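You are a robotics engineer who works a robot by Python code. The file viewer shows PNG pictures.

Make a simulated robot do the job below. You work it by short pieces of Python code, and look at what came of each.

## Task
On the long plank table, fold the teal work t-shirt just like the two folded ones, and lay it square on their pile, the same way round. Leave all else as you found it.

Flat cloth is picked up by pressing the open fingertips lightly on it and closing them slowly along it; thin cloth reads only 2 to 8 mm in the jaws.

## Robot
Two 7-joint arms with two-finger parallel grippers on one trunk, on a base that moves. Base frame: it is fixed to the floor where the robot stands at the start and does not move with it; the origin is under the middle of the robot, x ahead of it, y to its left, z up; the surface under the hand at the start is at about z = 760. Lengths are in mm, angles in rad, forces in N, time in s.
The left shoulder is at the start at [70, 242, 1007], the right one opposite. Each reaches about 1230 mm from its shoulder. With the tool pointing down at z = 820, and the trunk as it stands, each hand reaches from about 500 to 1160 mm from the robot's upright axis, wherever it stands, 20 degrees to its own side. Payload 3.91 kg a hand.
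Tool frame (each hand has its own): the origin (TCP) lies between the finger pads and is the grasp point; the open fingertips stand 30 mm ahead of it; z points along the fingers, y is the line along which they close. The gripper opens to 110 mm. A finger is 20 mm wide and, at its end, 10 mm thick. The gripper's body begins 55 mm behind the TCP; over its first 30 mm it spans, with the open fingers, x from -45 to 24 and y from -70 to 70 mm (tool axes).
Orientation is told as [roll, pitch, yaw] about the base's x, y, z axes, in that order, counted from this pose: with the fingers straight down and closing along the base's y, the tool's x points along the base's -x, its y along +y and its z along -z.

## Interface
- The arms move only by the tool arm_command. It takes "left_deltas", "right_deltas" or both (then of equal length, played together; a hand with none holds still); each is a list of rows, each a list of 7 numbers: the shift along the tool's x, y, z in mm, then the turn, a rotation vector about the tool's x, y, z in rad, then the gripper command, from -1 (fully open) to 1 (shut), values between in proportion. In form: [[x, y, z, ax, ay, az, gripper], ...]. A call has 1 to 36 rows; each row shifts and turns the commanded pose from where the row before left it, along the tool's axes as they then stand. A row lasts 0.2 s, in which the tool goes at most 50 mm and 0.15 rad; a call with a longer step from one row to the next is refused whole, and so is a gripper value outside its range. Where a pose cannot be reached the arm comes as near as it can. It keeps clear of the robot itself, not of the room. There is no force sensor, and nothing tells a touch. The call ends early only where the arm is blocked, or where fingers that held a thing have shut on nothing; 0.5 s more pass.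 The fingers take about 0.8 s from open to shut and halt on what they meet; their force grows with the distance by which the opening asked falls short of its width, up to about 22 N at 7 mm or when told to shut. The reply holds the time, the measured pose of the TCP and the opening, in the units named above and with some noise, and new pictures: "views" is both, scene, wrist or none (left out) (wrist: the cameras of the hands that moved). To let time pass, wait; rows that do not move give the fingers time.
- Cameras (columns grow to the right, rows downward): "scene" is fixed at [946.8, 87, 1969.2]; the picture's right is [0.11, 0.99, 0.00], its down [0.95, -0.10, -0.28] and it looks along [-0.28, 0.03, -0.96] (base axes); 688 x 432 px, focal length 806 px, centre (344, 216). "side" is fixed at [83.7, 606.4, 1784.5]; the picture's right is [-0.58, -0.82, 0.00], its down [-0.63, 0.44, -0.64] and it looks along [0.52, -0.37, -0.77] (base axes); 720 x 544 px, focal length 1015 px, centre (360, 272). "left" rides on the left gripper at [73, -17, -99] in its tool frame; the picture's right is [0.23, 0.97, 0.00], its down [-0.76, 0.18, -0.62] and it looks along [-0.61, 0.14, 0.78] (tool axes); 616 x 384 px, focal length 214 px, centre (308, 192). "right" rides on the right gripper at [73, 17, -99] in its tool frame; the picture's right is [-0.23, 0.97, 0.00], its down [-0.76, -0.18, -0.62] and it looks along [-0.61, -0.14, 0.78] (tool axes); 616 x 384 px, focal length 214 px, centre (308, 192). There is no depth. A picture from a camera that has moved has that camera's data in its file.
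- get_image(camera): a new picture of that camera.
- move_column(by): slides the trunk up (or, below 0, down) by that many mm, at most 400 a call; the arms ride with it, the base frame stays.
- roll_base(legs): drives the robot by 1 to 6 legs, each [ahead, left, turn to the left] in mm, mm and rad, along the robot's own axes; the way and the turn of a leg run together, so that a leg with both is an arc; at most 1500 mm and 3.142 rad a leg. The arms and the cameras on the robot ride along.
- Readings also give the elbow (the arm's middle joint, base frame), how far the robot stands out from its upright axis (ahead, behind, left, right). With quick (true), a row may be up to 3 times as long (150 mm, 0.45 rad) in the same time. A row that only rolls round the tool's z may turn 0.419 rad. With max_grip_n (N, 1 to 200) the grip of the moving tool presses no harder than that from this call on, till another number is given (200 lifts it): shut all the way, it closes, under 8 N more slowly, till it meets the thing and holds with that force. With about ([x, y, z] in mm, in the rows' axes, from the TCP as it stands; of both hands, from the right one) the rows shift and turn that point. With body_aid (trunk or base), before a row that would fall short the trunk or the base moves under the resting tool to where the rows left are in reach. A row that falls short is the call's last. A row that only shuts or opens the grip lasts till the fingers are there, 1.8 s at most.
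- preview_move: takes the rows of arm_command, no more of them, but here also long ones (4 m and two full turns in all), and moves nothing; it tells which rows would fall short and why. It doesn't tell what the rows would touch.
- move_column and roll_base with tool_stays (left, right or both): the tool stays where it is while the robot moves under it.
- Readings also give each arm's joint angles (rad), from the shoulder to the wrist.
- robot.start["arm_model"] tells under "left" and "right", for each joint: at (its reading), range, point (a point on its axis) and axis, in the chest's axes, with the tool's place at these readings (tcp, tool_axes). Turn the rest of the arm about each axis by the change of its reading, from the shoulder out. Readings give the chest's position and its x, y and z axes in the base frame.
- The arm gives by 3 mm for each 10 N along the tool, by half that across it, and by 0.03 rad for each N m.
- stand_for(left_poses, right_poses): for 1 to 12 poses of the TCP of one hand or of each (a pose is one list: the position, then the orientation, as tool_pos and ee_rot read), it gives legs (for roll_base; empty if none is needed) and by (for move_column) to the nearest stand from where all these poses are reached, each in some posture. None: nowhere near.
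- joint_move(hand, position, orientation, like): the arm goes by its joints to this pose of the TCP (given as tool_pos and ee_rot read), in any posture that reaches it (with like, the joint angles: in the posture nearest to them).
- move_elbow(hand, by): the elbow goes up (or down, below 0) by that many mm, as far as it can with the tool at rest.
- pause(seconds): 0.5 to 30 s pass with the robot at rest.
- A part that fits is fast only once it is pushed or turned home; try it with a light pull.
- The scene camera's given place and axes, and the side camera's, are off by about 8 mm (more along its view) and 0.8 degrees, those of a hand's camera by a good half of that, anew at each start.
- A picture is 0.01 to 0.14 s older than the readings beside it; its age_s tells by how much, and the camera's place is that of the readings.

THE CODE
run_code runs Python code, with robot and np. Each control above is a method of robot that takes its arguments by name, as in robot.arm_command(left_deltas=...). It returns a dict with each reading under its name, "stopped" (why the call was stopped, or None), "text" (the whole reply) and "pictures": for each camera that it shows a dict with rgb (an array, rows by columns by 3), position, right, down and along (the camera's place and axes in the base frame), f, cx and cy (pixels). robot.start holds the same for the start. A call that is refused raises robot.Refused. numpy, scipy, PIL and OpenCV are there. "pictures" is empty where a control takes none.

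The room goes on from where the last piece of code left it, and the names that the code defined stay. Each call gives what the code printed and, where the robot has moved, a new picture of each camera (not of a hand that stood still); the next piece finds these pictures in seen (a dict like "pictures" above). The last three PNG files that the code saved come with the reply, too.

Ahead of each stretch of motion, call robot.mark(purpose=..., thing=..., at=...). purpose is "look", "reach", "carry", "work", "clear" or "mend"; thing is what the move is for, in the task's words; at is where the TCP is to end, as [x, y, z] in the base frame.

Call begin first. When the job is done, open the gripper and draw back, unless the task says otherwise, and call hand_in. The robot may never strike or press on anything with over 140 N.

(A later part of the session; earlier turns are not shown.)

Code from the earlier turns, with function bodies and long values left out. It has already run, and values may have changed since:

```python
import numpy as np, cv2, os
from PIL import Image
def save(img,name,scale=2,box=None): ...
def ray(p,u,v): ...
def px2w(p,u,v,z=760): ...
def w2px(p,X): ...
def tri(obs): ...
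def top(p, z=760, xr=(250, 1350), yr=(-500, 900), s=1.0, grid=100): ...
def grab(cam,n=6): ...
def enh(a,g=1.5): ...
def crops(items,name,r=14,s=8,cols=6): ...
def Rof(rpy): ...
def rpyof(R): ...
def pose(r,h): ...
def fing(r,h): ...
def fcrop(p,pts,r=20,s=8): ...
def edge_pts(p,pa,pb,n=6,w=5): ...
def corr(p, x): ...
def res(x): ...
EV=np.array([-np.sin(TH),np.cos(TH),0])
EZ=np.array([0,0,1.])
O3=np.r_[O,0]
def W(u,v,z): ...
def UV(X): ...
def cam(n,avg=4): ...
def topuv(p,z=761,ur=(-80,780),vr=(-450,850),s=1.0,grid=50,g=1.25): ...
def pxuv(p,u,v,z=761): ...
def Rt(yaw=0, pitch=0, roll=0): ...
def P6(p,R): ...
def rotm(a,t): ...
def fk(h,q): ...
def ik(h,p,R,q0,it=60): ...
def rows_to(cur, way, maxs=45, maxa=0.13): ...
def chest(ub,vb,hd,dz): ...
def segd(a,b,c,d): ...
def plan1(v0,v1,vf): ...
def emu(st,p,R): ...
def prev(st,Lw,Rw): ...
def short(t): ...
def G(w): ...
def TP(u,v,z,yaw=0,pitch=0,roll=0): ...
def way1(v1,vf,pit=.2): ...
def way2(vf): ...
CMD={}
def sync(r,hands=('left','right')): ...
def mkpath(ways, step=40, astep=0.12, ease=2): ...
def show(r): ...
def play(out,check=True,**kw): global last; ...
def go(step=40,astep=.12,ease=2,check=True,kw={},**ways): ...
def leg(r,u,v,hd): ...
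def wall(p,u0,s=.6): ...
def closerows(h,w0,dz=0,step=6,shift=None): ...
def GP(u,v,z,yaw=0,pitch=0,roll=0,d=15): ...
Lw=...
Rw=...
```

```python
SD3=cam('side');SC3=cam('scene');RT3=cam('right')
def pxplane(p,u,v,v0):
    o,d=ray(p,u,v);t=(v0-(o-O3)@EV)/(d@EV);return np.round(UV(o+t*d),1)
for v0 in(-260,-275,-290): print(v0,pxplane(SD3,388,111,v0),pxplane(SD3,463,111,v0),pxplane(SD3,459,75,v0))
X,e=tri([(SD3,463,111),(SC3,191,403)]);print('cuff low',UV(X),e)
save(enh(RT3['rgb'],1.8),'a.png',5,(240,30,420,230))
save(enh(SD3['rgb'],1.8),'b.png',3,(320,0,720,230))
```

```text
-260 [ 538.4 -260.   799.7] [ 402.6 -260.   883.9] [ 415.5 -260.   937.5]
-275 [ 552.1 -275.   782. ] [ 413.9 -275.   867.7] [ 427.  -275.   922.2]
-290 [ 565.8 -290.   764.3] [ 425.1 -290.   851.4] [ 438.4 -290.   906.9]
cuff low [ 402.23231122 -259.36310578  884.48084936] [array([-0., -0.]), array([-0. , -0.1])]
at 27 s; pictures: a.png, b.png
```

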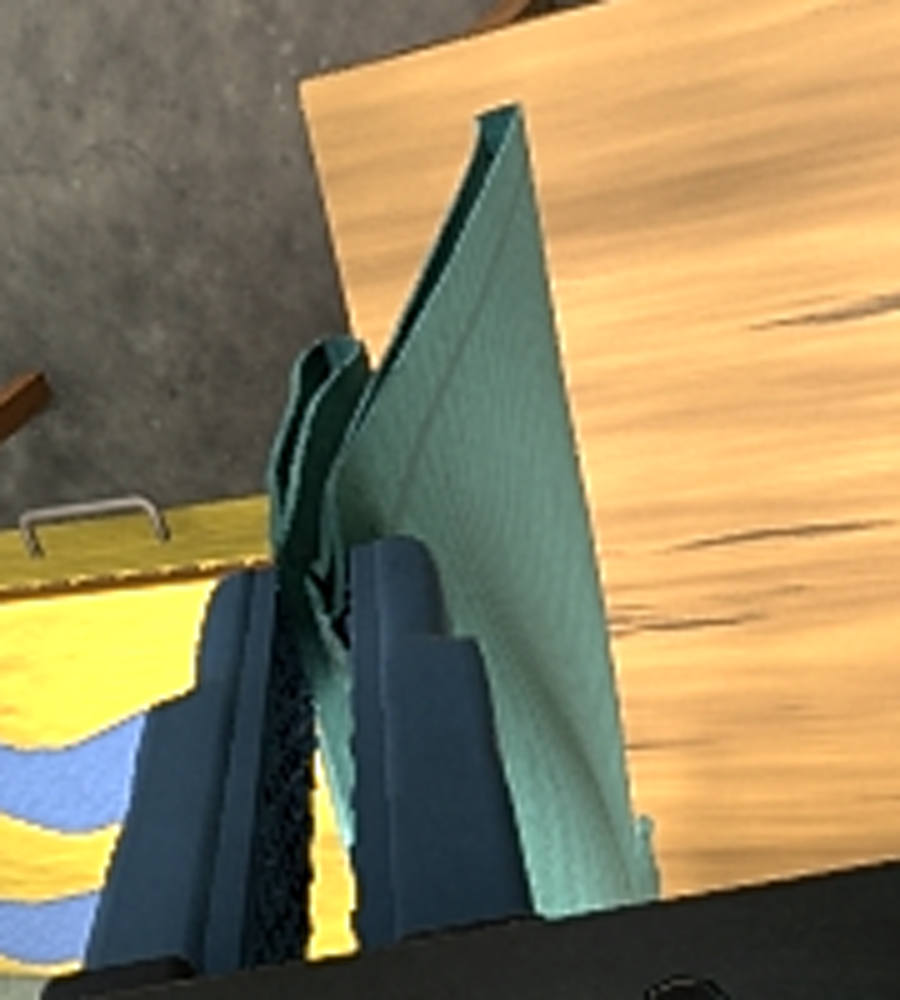

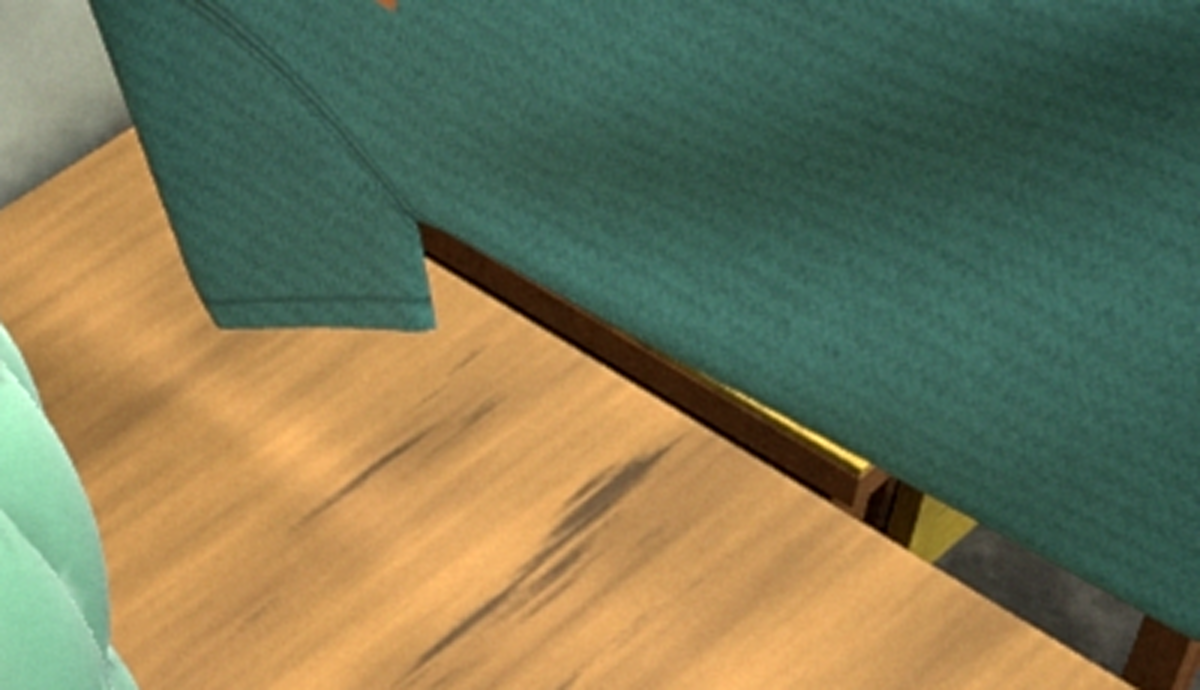

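```python
def lay(vf,rend,pn):
    pts=[(-245,1268,-.25,.15),(-125,1140,-.3,.11),(25,1030,-.4,.07),(vf-125,912,-.55,.03),(vf-28,818,rend*.95,0),(vf,790,rend,0)]
    L=[(*GP(643,v,z,roll=r,pitch=p),1) for v,z,r,p in pts]
    R=[(*GP(19,v,z,roll=r,pitch=pn*min(1,(1305-z)/400)),1) for v,z,r,p in pts]
    return L,R
for vf,rend,pn in[(290,-.7,0),(290,-.7,-.15),(300,-.7,-.2),(290,-.6,-.1),(275,-.7,0)]:
    L,R=lay(vf,rend,pn)
    L.append((L[-1][0]-45*L[-1][1][:,2],L[-1][1],1));R.append((R[-1][0]-45*R[-1][1][:,2],R[-1][1],1))
    o=mkpath({'left':L,'right':R},step=35,ease=3)
    print(vf,rend,pn,len(o['left']),short(robot.preview_move(**{h+'_deltas':rows_to(CMD[h][:2],o[h]) for h in o})['text']))
```

```text
290 -0.7 0 27 right row 26, 27  the arm would meet the robot's body 18.0
290 -0.7 -0.15 27 right row 26, 27  the arm would meet the robot's body 6.0
300 -0.7 -0.2 27 right row 26, 27  the arm would meet the robot's body 19.0
290 -0.6 -0.1 27 every row is in reach
275 -0.7 0 26 right row 26  the arm would meet the robot's body 7.0
at 27 s; pictures: scene, side
```

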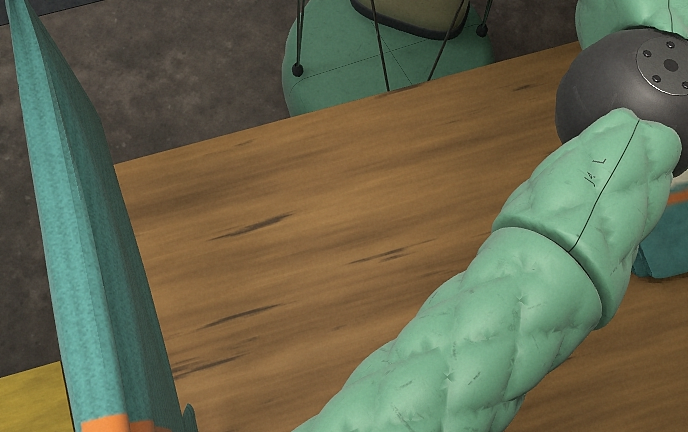

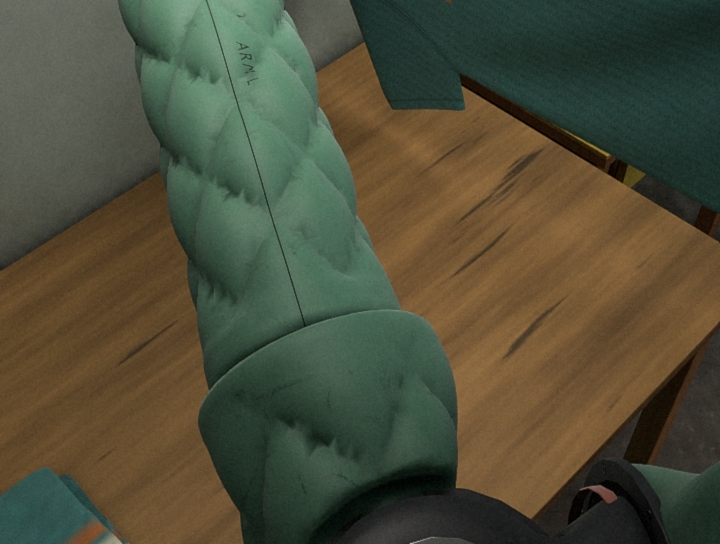

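```python
L,R=lay(290,-.62,-.1)
robot.mark(purpose='work',thing='teal work t-shirt',at=[float(a) for a in L[-1][0]])
r=go(left=L,right=R,step=30,ease=3)
SD4=cam('side');SC4=cam('scene')
Image.fromarray(np.hstack([topuv(SC4,763,vr=(-300,450)),topuv(SD4,763,vr=(-300,450))])).save('a.png')
```

```text
left tip [642.3 281.7 780.3] err [-0.8  0.3  2.6] aerr 0.008 gap 6.3 elbow [ 306.  719. 1188.]
right tip [ 15.9 280.7 778.1] err [-1.7 -0.6  0.3] aerr 0.002 gap 7.8 elbow [  74.  -53. 1154.]
t 33.9 stopped None
at 34 s; pictures: scene, right, left, side, a.png
```

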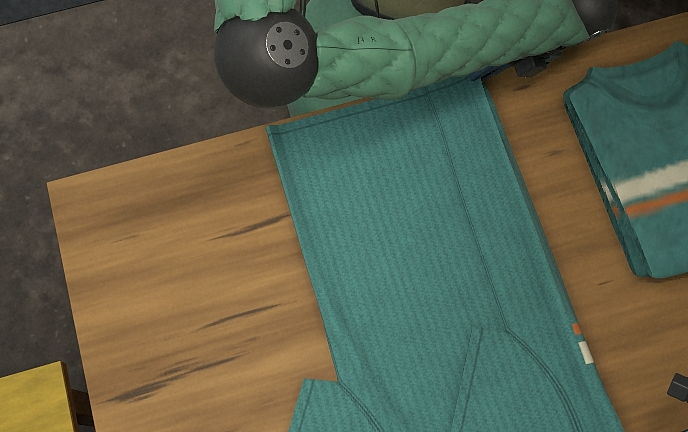

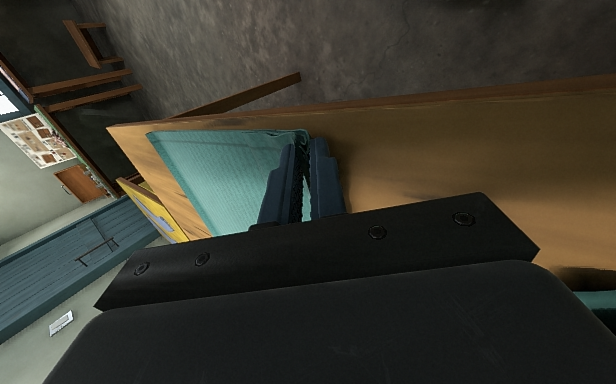

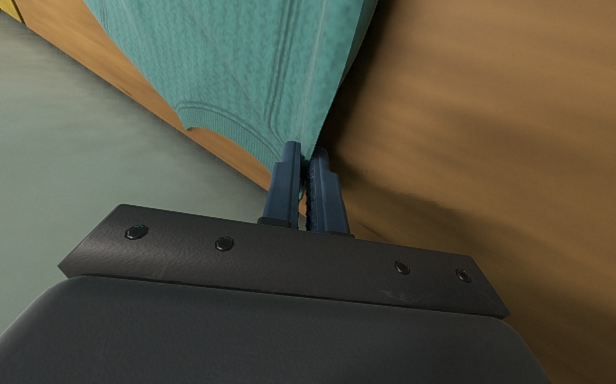

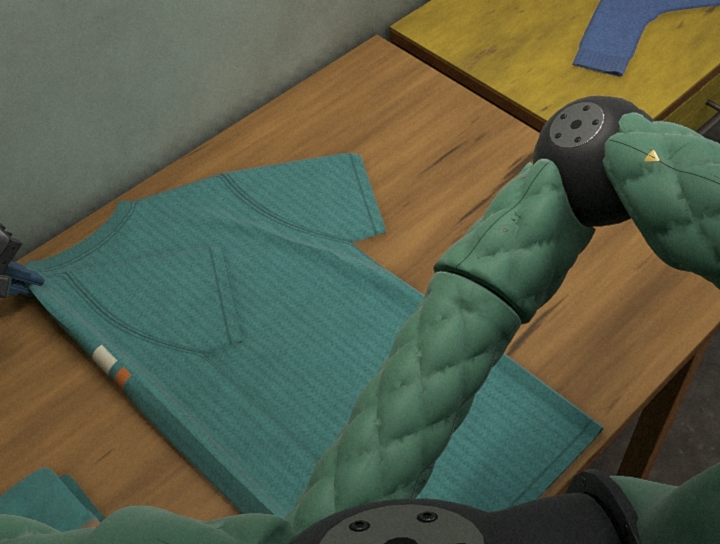

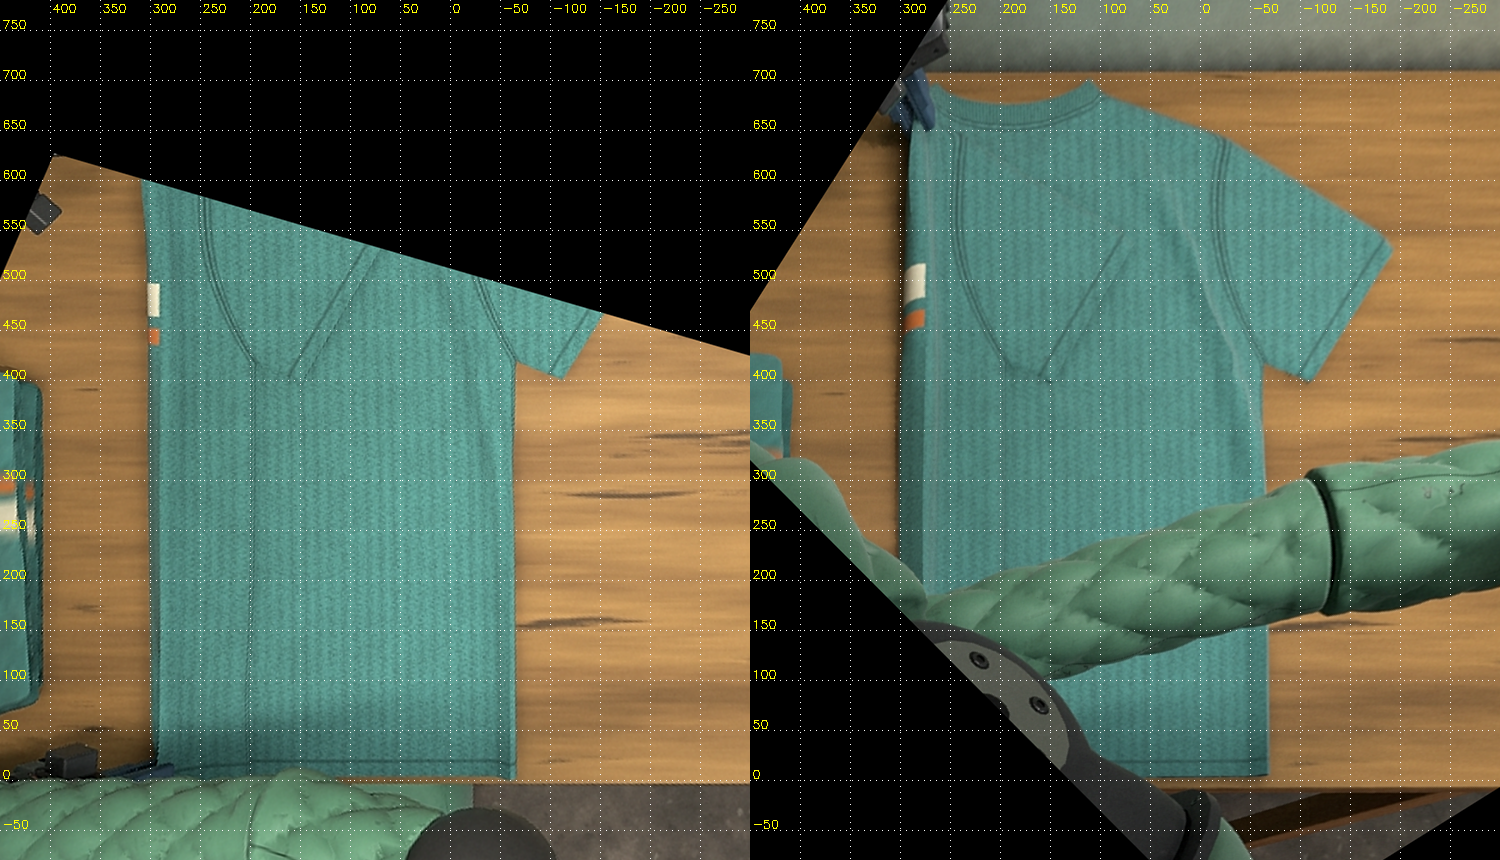

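```python
def back(h,d,g): 
    p,R,_=CMD[h];return (p-d*R[:,2],R,g)
robot.mark(purpose='clear',thing='teal work t-shirt',at=[float(a) for a in back('left',40,0)[0]])
g=G(30)
o={h:[(CMD[h][0],CMD[h][1],g)]+[back(h,d,g) for d in(6,18,32,42)] for h in CMD}
r=play(o)
g=G(44)
Lw=[(*TP(620,240,865,roll=-.45),g),(*TP(545,-60,860,roll=-.1),g),(*TP(522,-148,790),g)]
Rw=[(*TP(19,250,860,roll=-.45,pitch=-.05),g),(*TP(19,30,850,roll=-.1),g),(*TP(19,-34,790),g)]
robot.mark(purpose='reach',thing='teal work t-shirt',at=[float(a) for a in TP(522,-148,760)[0]])
r=go(left=Lw,right=Rw,step=45)
SD5=cam('side');SC5=cam('scene')
Image.fromarray(np.hstack([topuv(SC5,763,vr=(-300,450)),topuv(SD5,763,vr=(-300,450))])).save('a.png')
```

```text
left tip [642.1 306.1 814.6] err [-1.   0.3  2.7] aerr 0.007 gap 30.3 elbow [ 295.  743. 1207.]
right tip [ 19.6 304.6 811.5] err [-2.1 -1.  -0.4] aerr 0.001 gap 29.7 elbow [  76.  -42. 1153.]
t 35.9 stopped None
left tip [ 521.3 -148.3  790.6] err [-0.8 -0.3  0.6] aerr 0.003 gap 42.9 elbow [ 366.  314. 1170.]
right tip [ 16.4 -36.3 790.3] err [-2.5 -2.2  0.3] aerr 0.005 gap 43.8 elbow [-211. -433. 1214.]
t 39.7 stopped None
at 40 s; pictures: scene, right, left, side, a.png
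```

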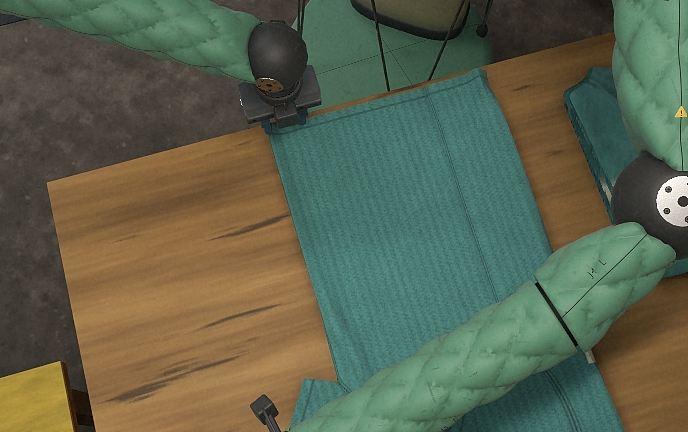

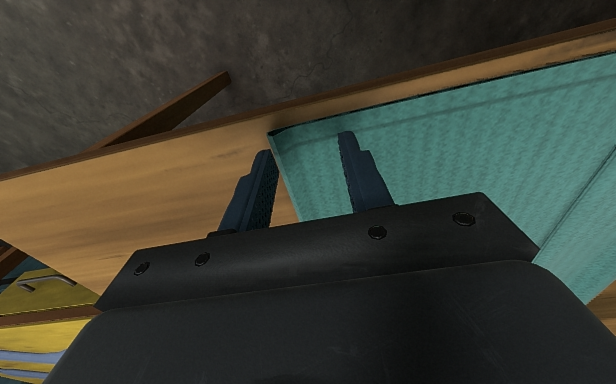

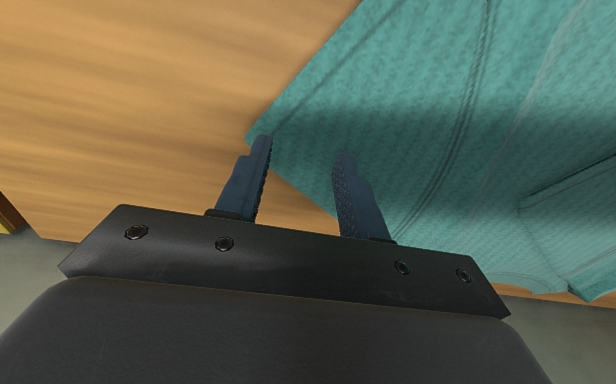

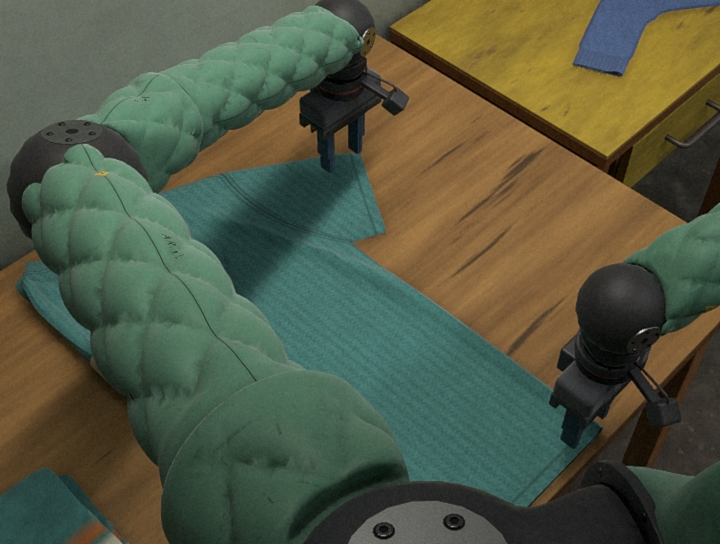

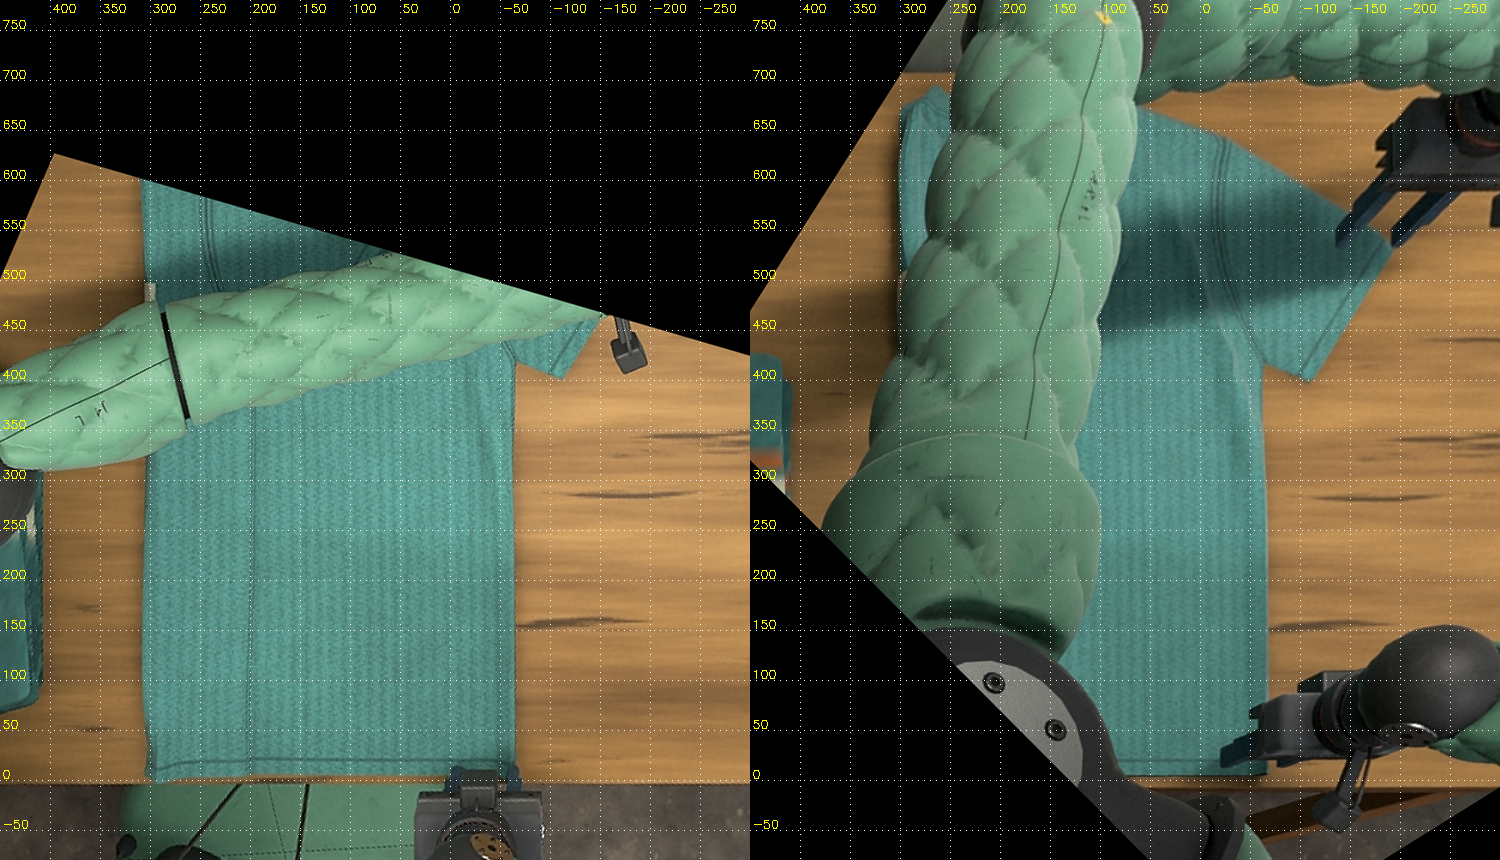

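```python
LF5=cam('left');RT5=cam('right')
Image.fromarray(np.hstack([topuv(LF5,762,(440,620),(-230,-50),4,20),topuv(RT5,762,(-40,140),(-120,60),4,20)])).save('a.png')
Image.fromarray(topuv(LF5,764,(380,730),(-230,350),2,50)).save('b.png')
```

```text
at 40 s; pictures: a.png, b.png
```

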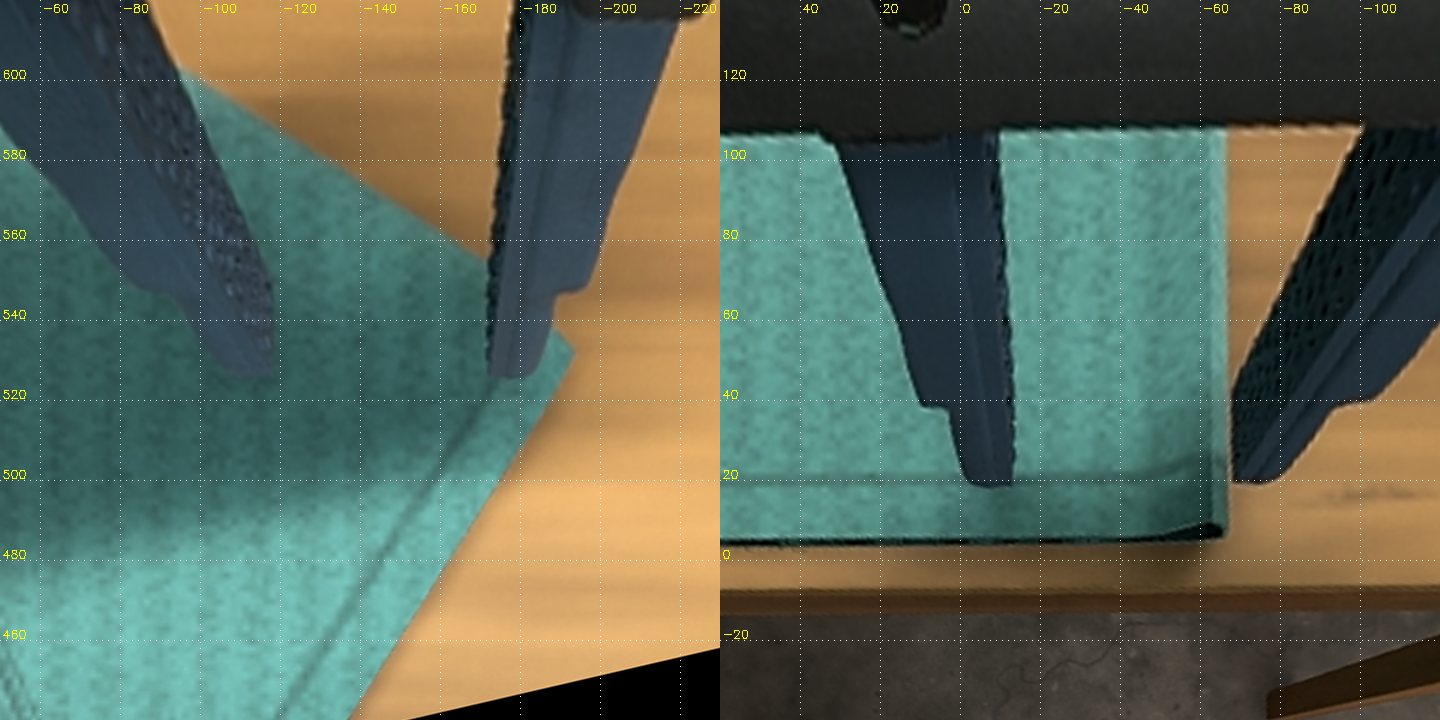

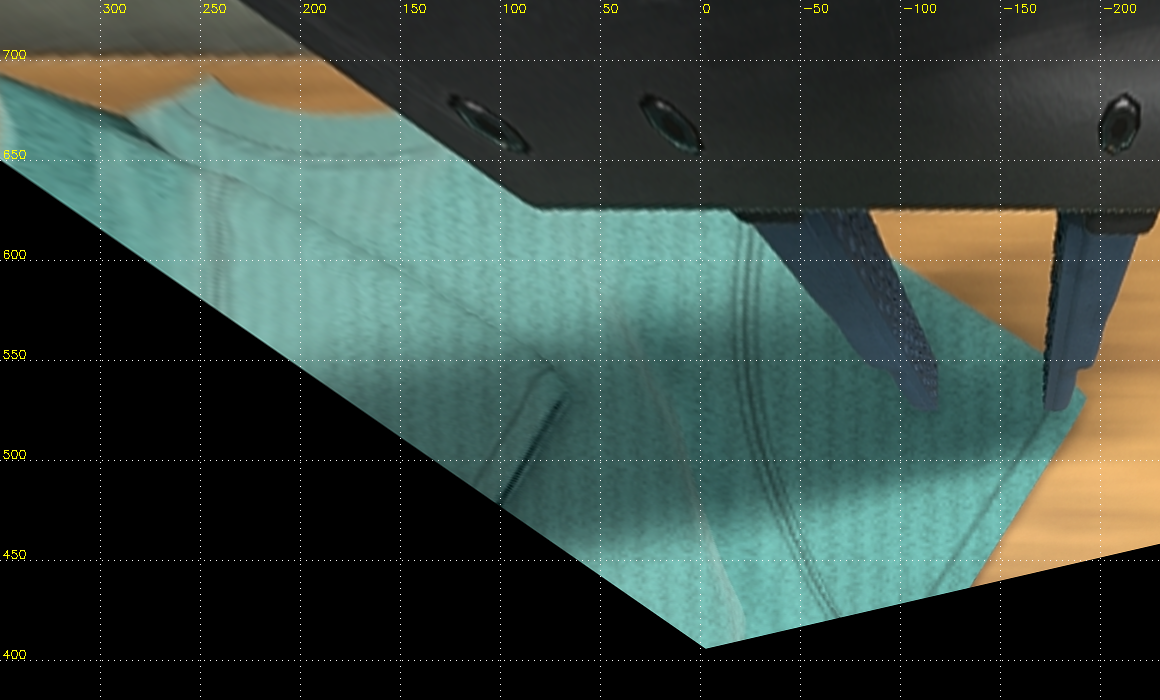

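```python
g=G(44)
r=go(left=[(*TP(527,-150,758.5),g)],right=[(*TP(26,-30,759),g)],step=14,ease=1)
def pinch(h,w0,shift,wend=8,step=4.5):
    p,R,_=CMD[h];ws=list(np.arange(w0-step,12,-step))+[0,0];out=[]
    for w in ws: out.append((p+shift*(w0-max(w,wend))/2,R,G(w)))
    return out
r=play({'left':pinch('left',44,EV),'right':pinch('right',44,EV)})
save(enh(cam('right')['rgb'],1.6),'a.png',4,(140,60,480,260))
save(enh(cam('left')['rgb'],1.6),'b.png',4,(140,60,480,260))
```

```text
left tip [ 526.  -149.2  761.5] err [-1.2  0.9  3. ] aerr 0.005 gap 42.9 elbow [ 358.  303. 1152.]
right tip [ 23.1 -31.5 762.4] err [-2.8 -1.4  3.4] aerr 0.006 gap 43.5 elbow [-203. -425. 1195.]
t 40.9 stopped None
left tip [ 526.5 -132.5  761.5] err [-0.7 -0.5  3. ] aerr 0.006 gap 3.9 elbow [ 363.  322. 1153.]
right tip [ 24.  -13.9 762.4] err [-2.  -1.9  3.4] aerr 0.003 gap 4.2 elbow [-192. -417. 1188.]
t 42.8 stopped None
at 43 s; pictures: scene, right, left, side, a.png, b.png
```

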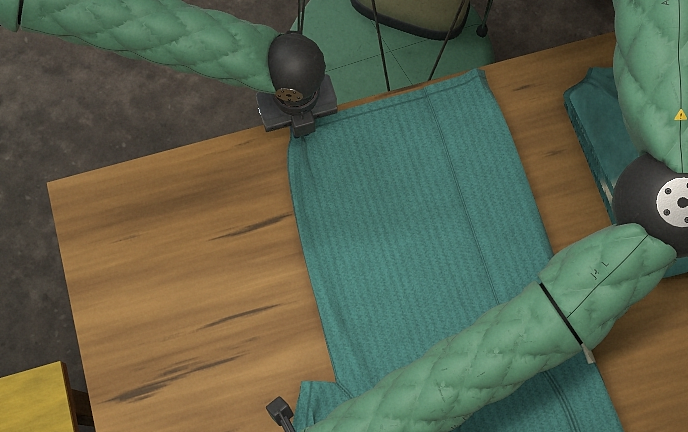

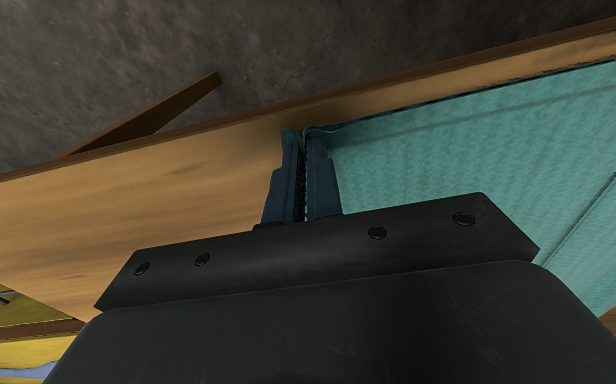

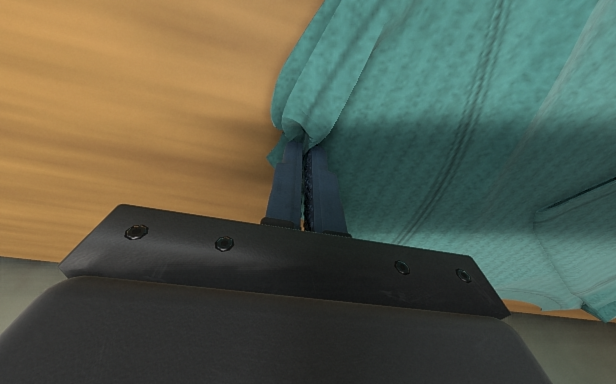

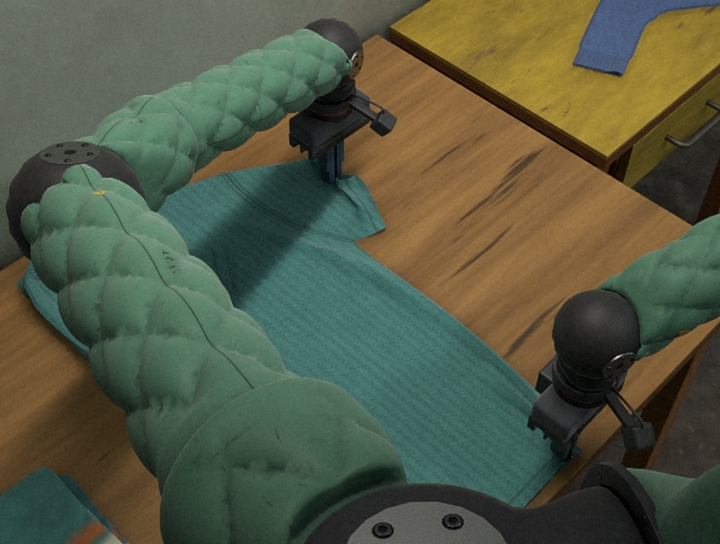

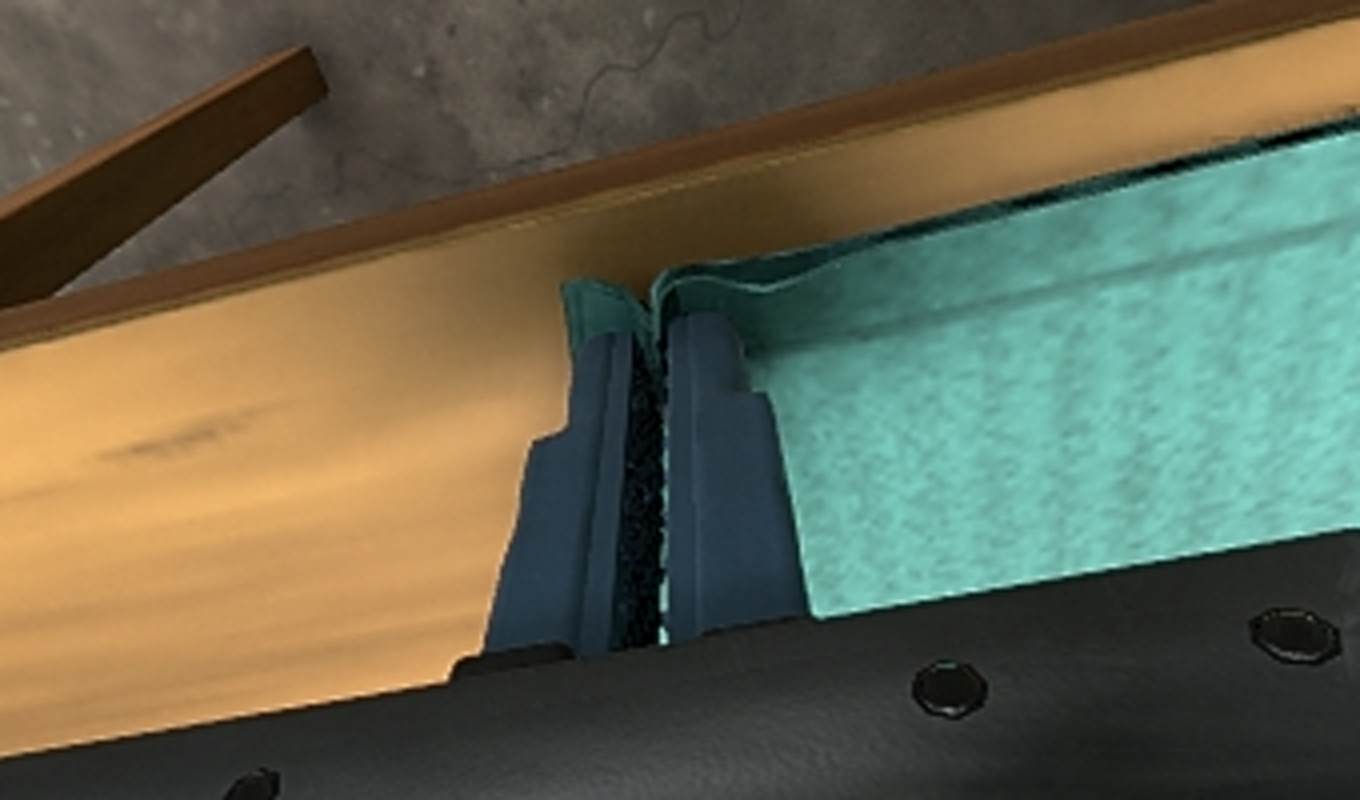

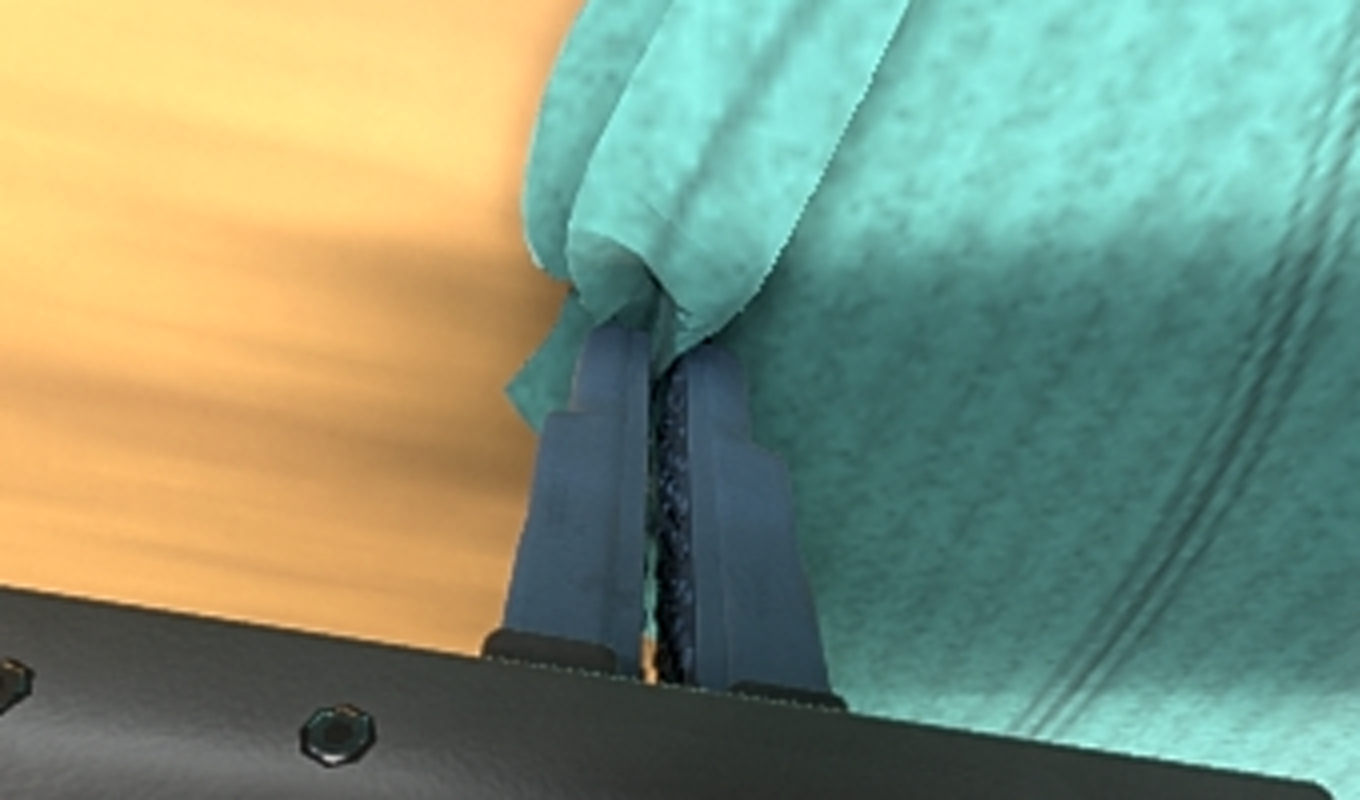

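```python
def arc(u,v0,v1,hgt,zend,n=10,rend=-.62):
    out=[]
    for t in np.linspace(0,1,n+1)[1:]:
        a=np.pi*t;v=v0+(v1-v0)*(1-np.cos(a))/2;z=762+(zend-762)*t+(hgt-(zend-762)/2)*np.sin(a)
        out.append((*TP(u,v,z,roll=rend*np.clip((t-.25)/.65,0,1)),1))
    return out
L=arc(527.5,-132,207,162,783);R=arc(26,-12,92,54,779)
robot.mark(purpose='work',thing='teal work t-shirt',at=[float(a) for a in L[-1][0]])
r=go(left=L,right=R,step=28,ease=2)
SD6=cam('side');SC6=cam('scene')
Image.fromarray(np.hstack([topuv(SC6,768,vr=(-100,450),s=1.3),topuv(SD6,768,vr=(-100,450),s=1.3)])).save('a.png')
```

```text
left tip [527.  207.3 785.4] err [-0.6  0.2  2.5] aerr 0.008 gap 3.9 elbow [ 304.  728. 1199.]
right tip [ 24.   90.9 779.2] err [-1.9 -1.1  0.2] aerr 0.004 gap 3.9 elbow [   5. -234. 1173.]
t 48.1 stopped None
at 48 s; pictures: scene, right, left, side, a.png
```

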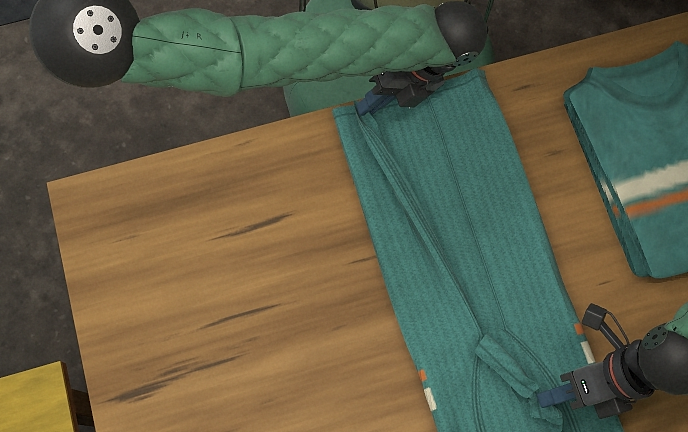

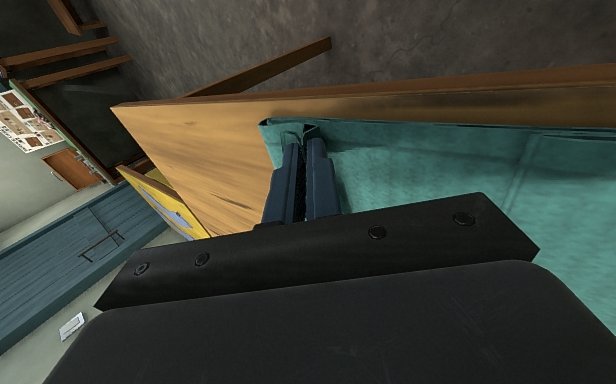

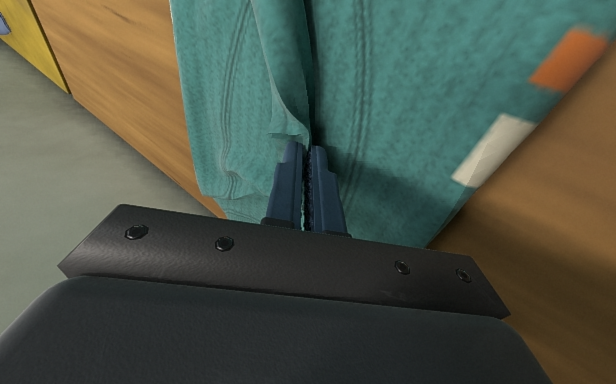

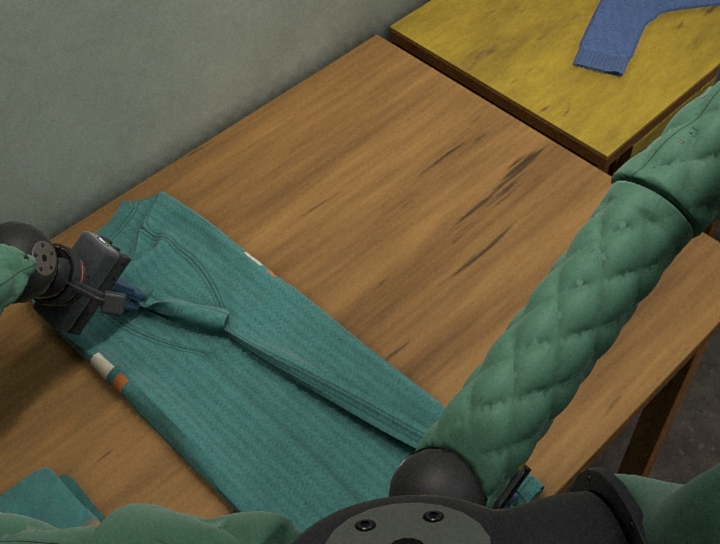

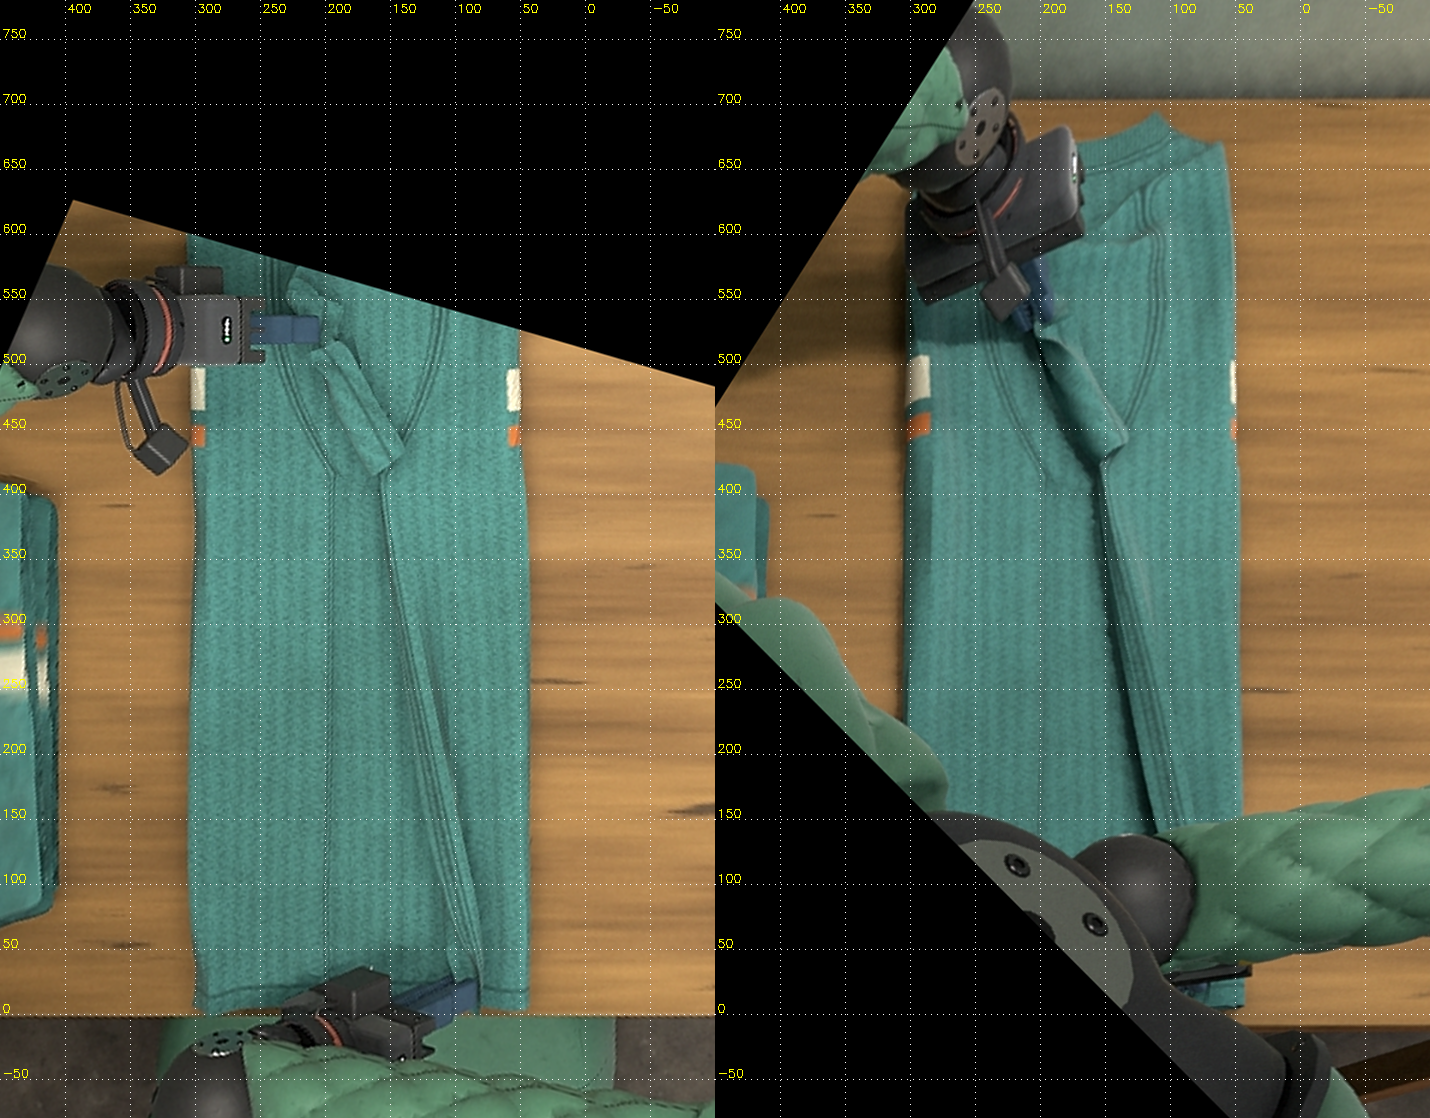

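```python
g=G(22)
robot.mark(purpose='clear',thing='teal work t-shirt',at=[float(a) for a in TP(527,290,850)[0]])
Lr=[(*TP(527.5,207,783,roll=-.6),g),(*TP(527.5,211,783,roll=-.53),g),(*TP(527.5,222,782,roll=-.43),g),(*TP(527.5,236,781,roll=-.33),g),(*TP(527.5,252,781,roll=-.25),g),(*TP(527.5,266,786,roll=-.2),g),(*TP(528,278,802,roll=-.15),g),(*TP(530,285,830,roll=-.1),g),(*TP(534,287,860,roll=-.05),g),(*TP(538,287,880),g)]
Rr=[(*TP(26,92,779,roll=-.6),g),(*TP(26,96,779,roll=-.53),g),(*TP(26,107,778,roll=-.43),g),(*TP(26,121,777,roll=-.33),g),(*TP(26,137,776,roll=-.25),g),(*TP(26,151,778,roll=-.2),g),(*TP(27,163,795,roll=-.15),g),(*TP(30,168,825,roll=-.1),g),(*TP(36,168,858,roll=-.05),g),(*TP(42,166,880),g)]
r=play({'left':Lr,'right':Rr})
SD7=cam('side');SC7=cam('scene')
Image.fromarray(np.hstack([topuv(SC7,768,vr=(-100,450),s=1.3),topuv(SD7,768,vr=(-100,450),s=1.3)])).save('a.png')
```

```text
left tip [536.8 286.7 882.2] err [-1.3 -0.4  2.2] aerr 0.004 gap 21.9 elbow [ 318.  721. 1251.]
right tip [ 38.9 165.  880.1] err [-3.  -0.9  0.1] aerr 0.004 gap 21.9 elbow [ -55. -318. 1192.]
t 51.2 stopped None
at 51 s; pictures: scene, right, left, side, a.png
```

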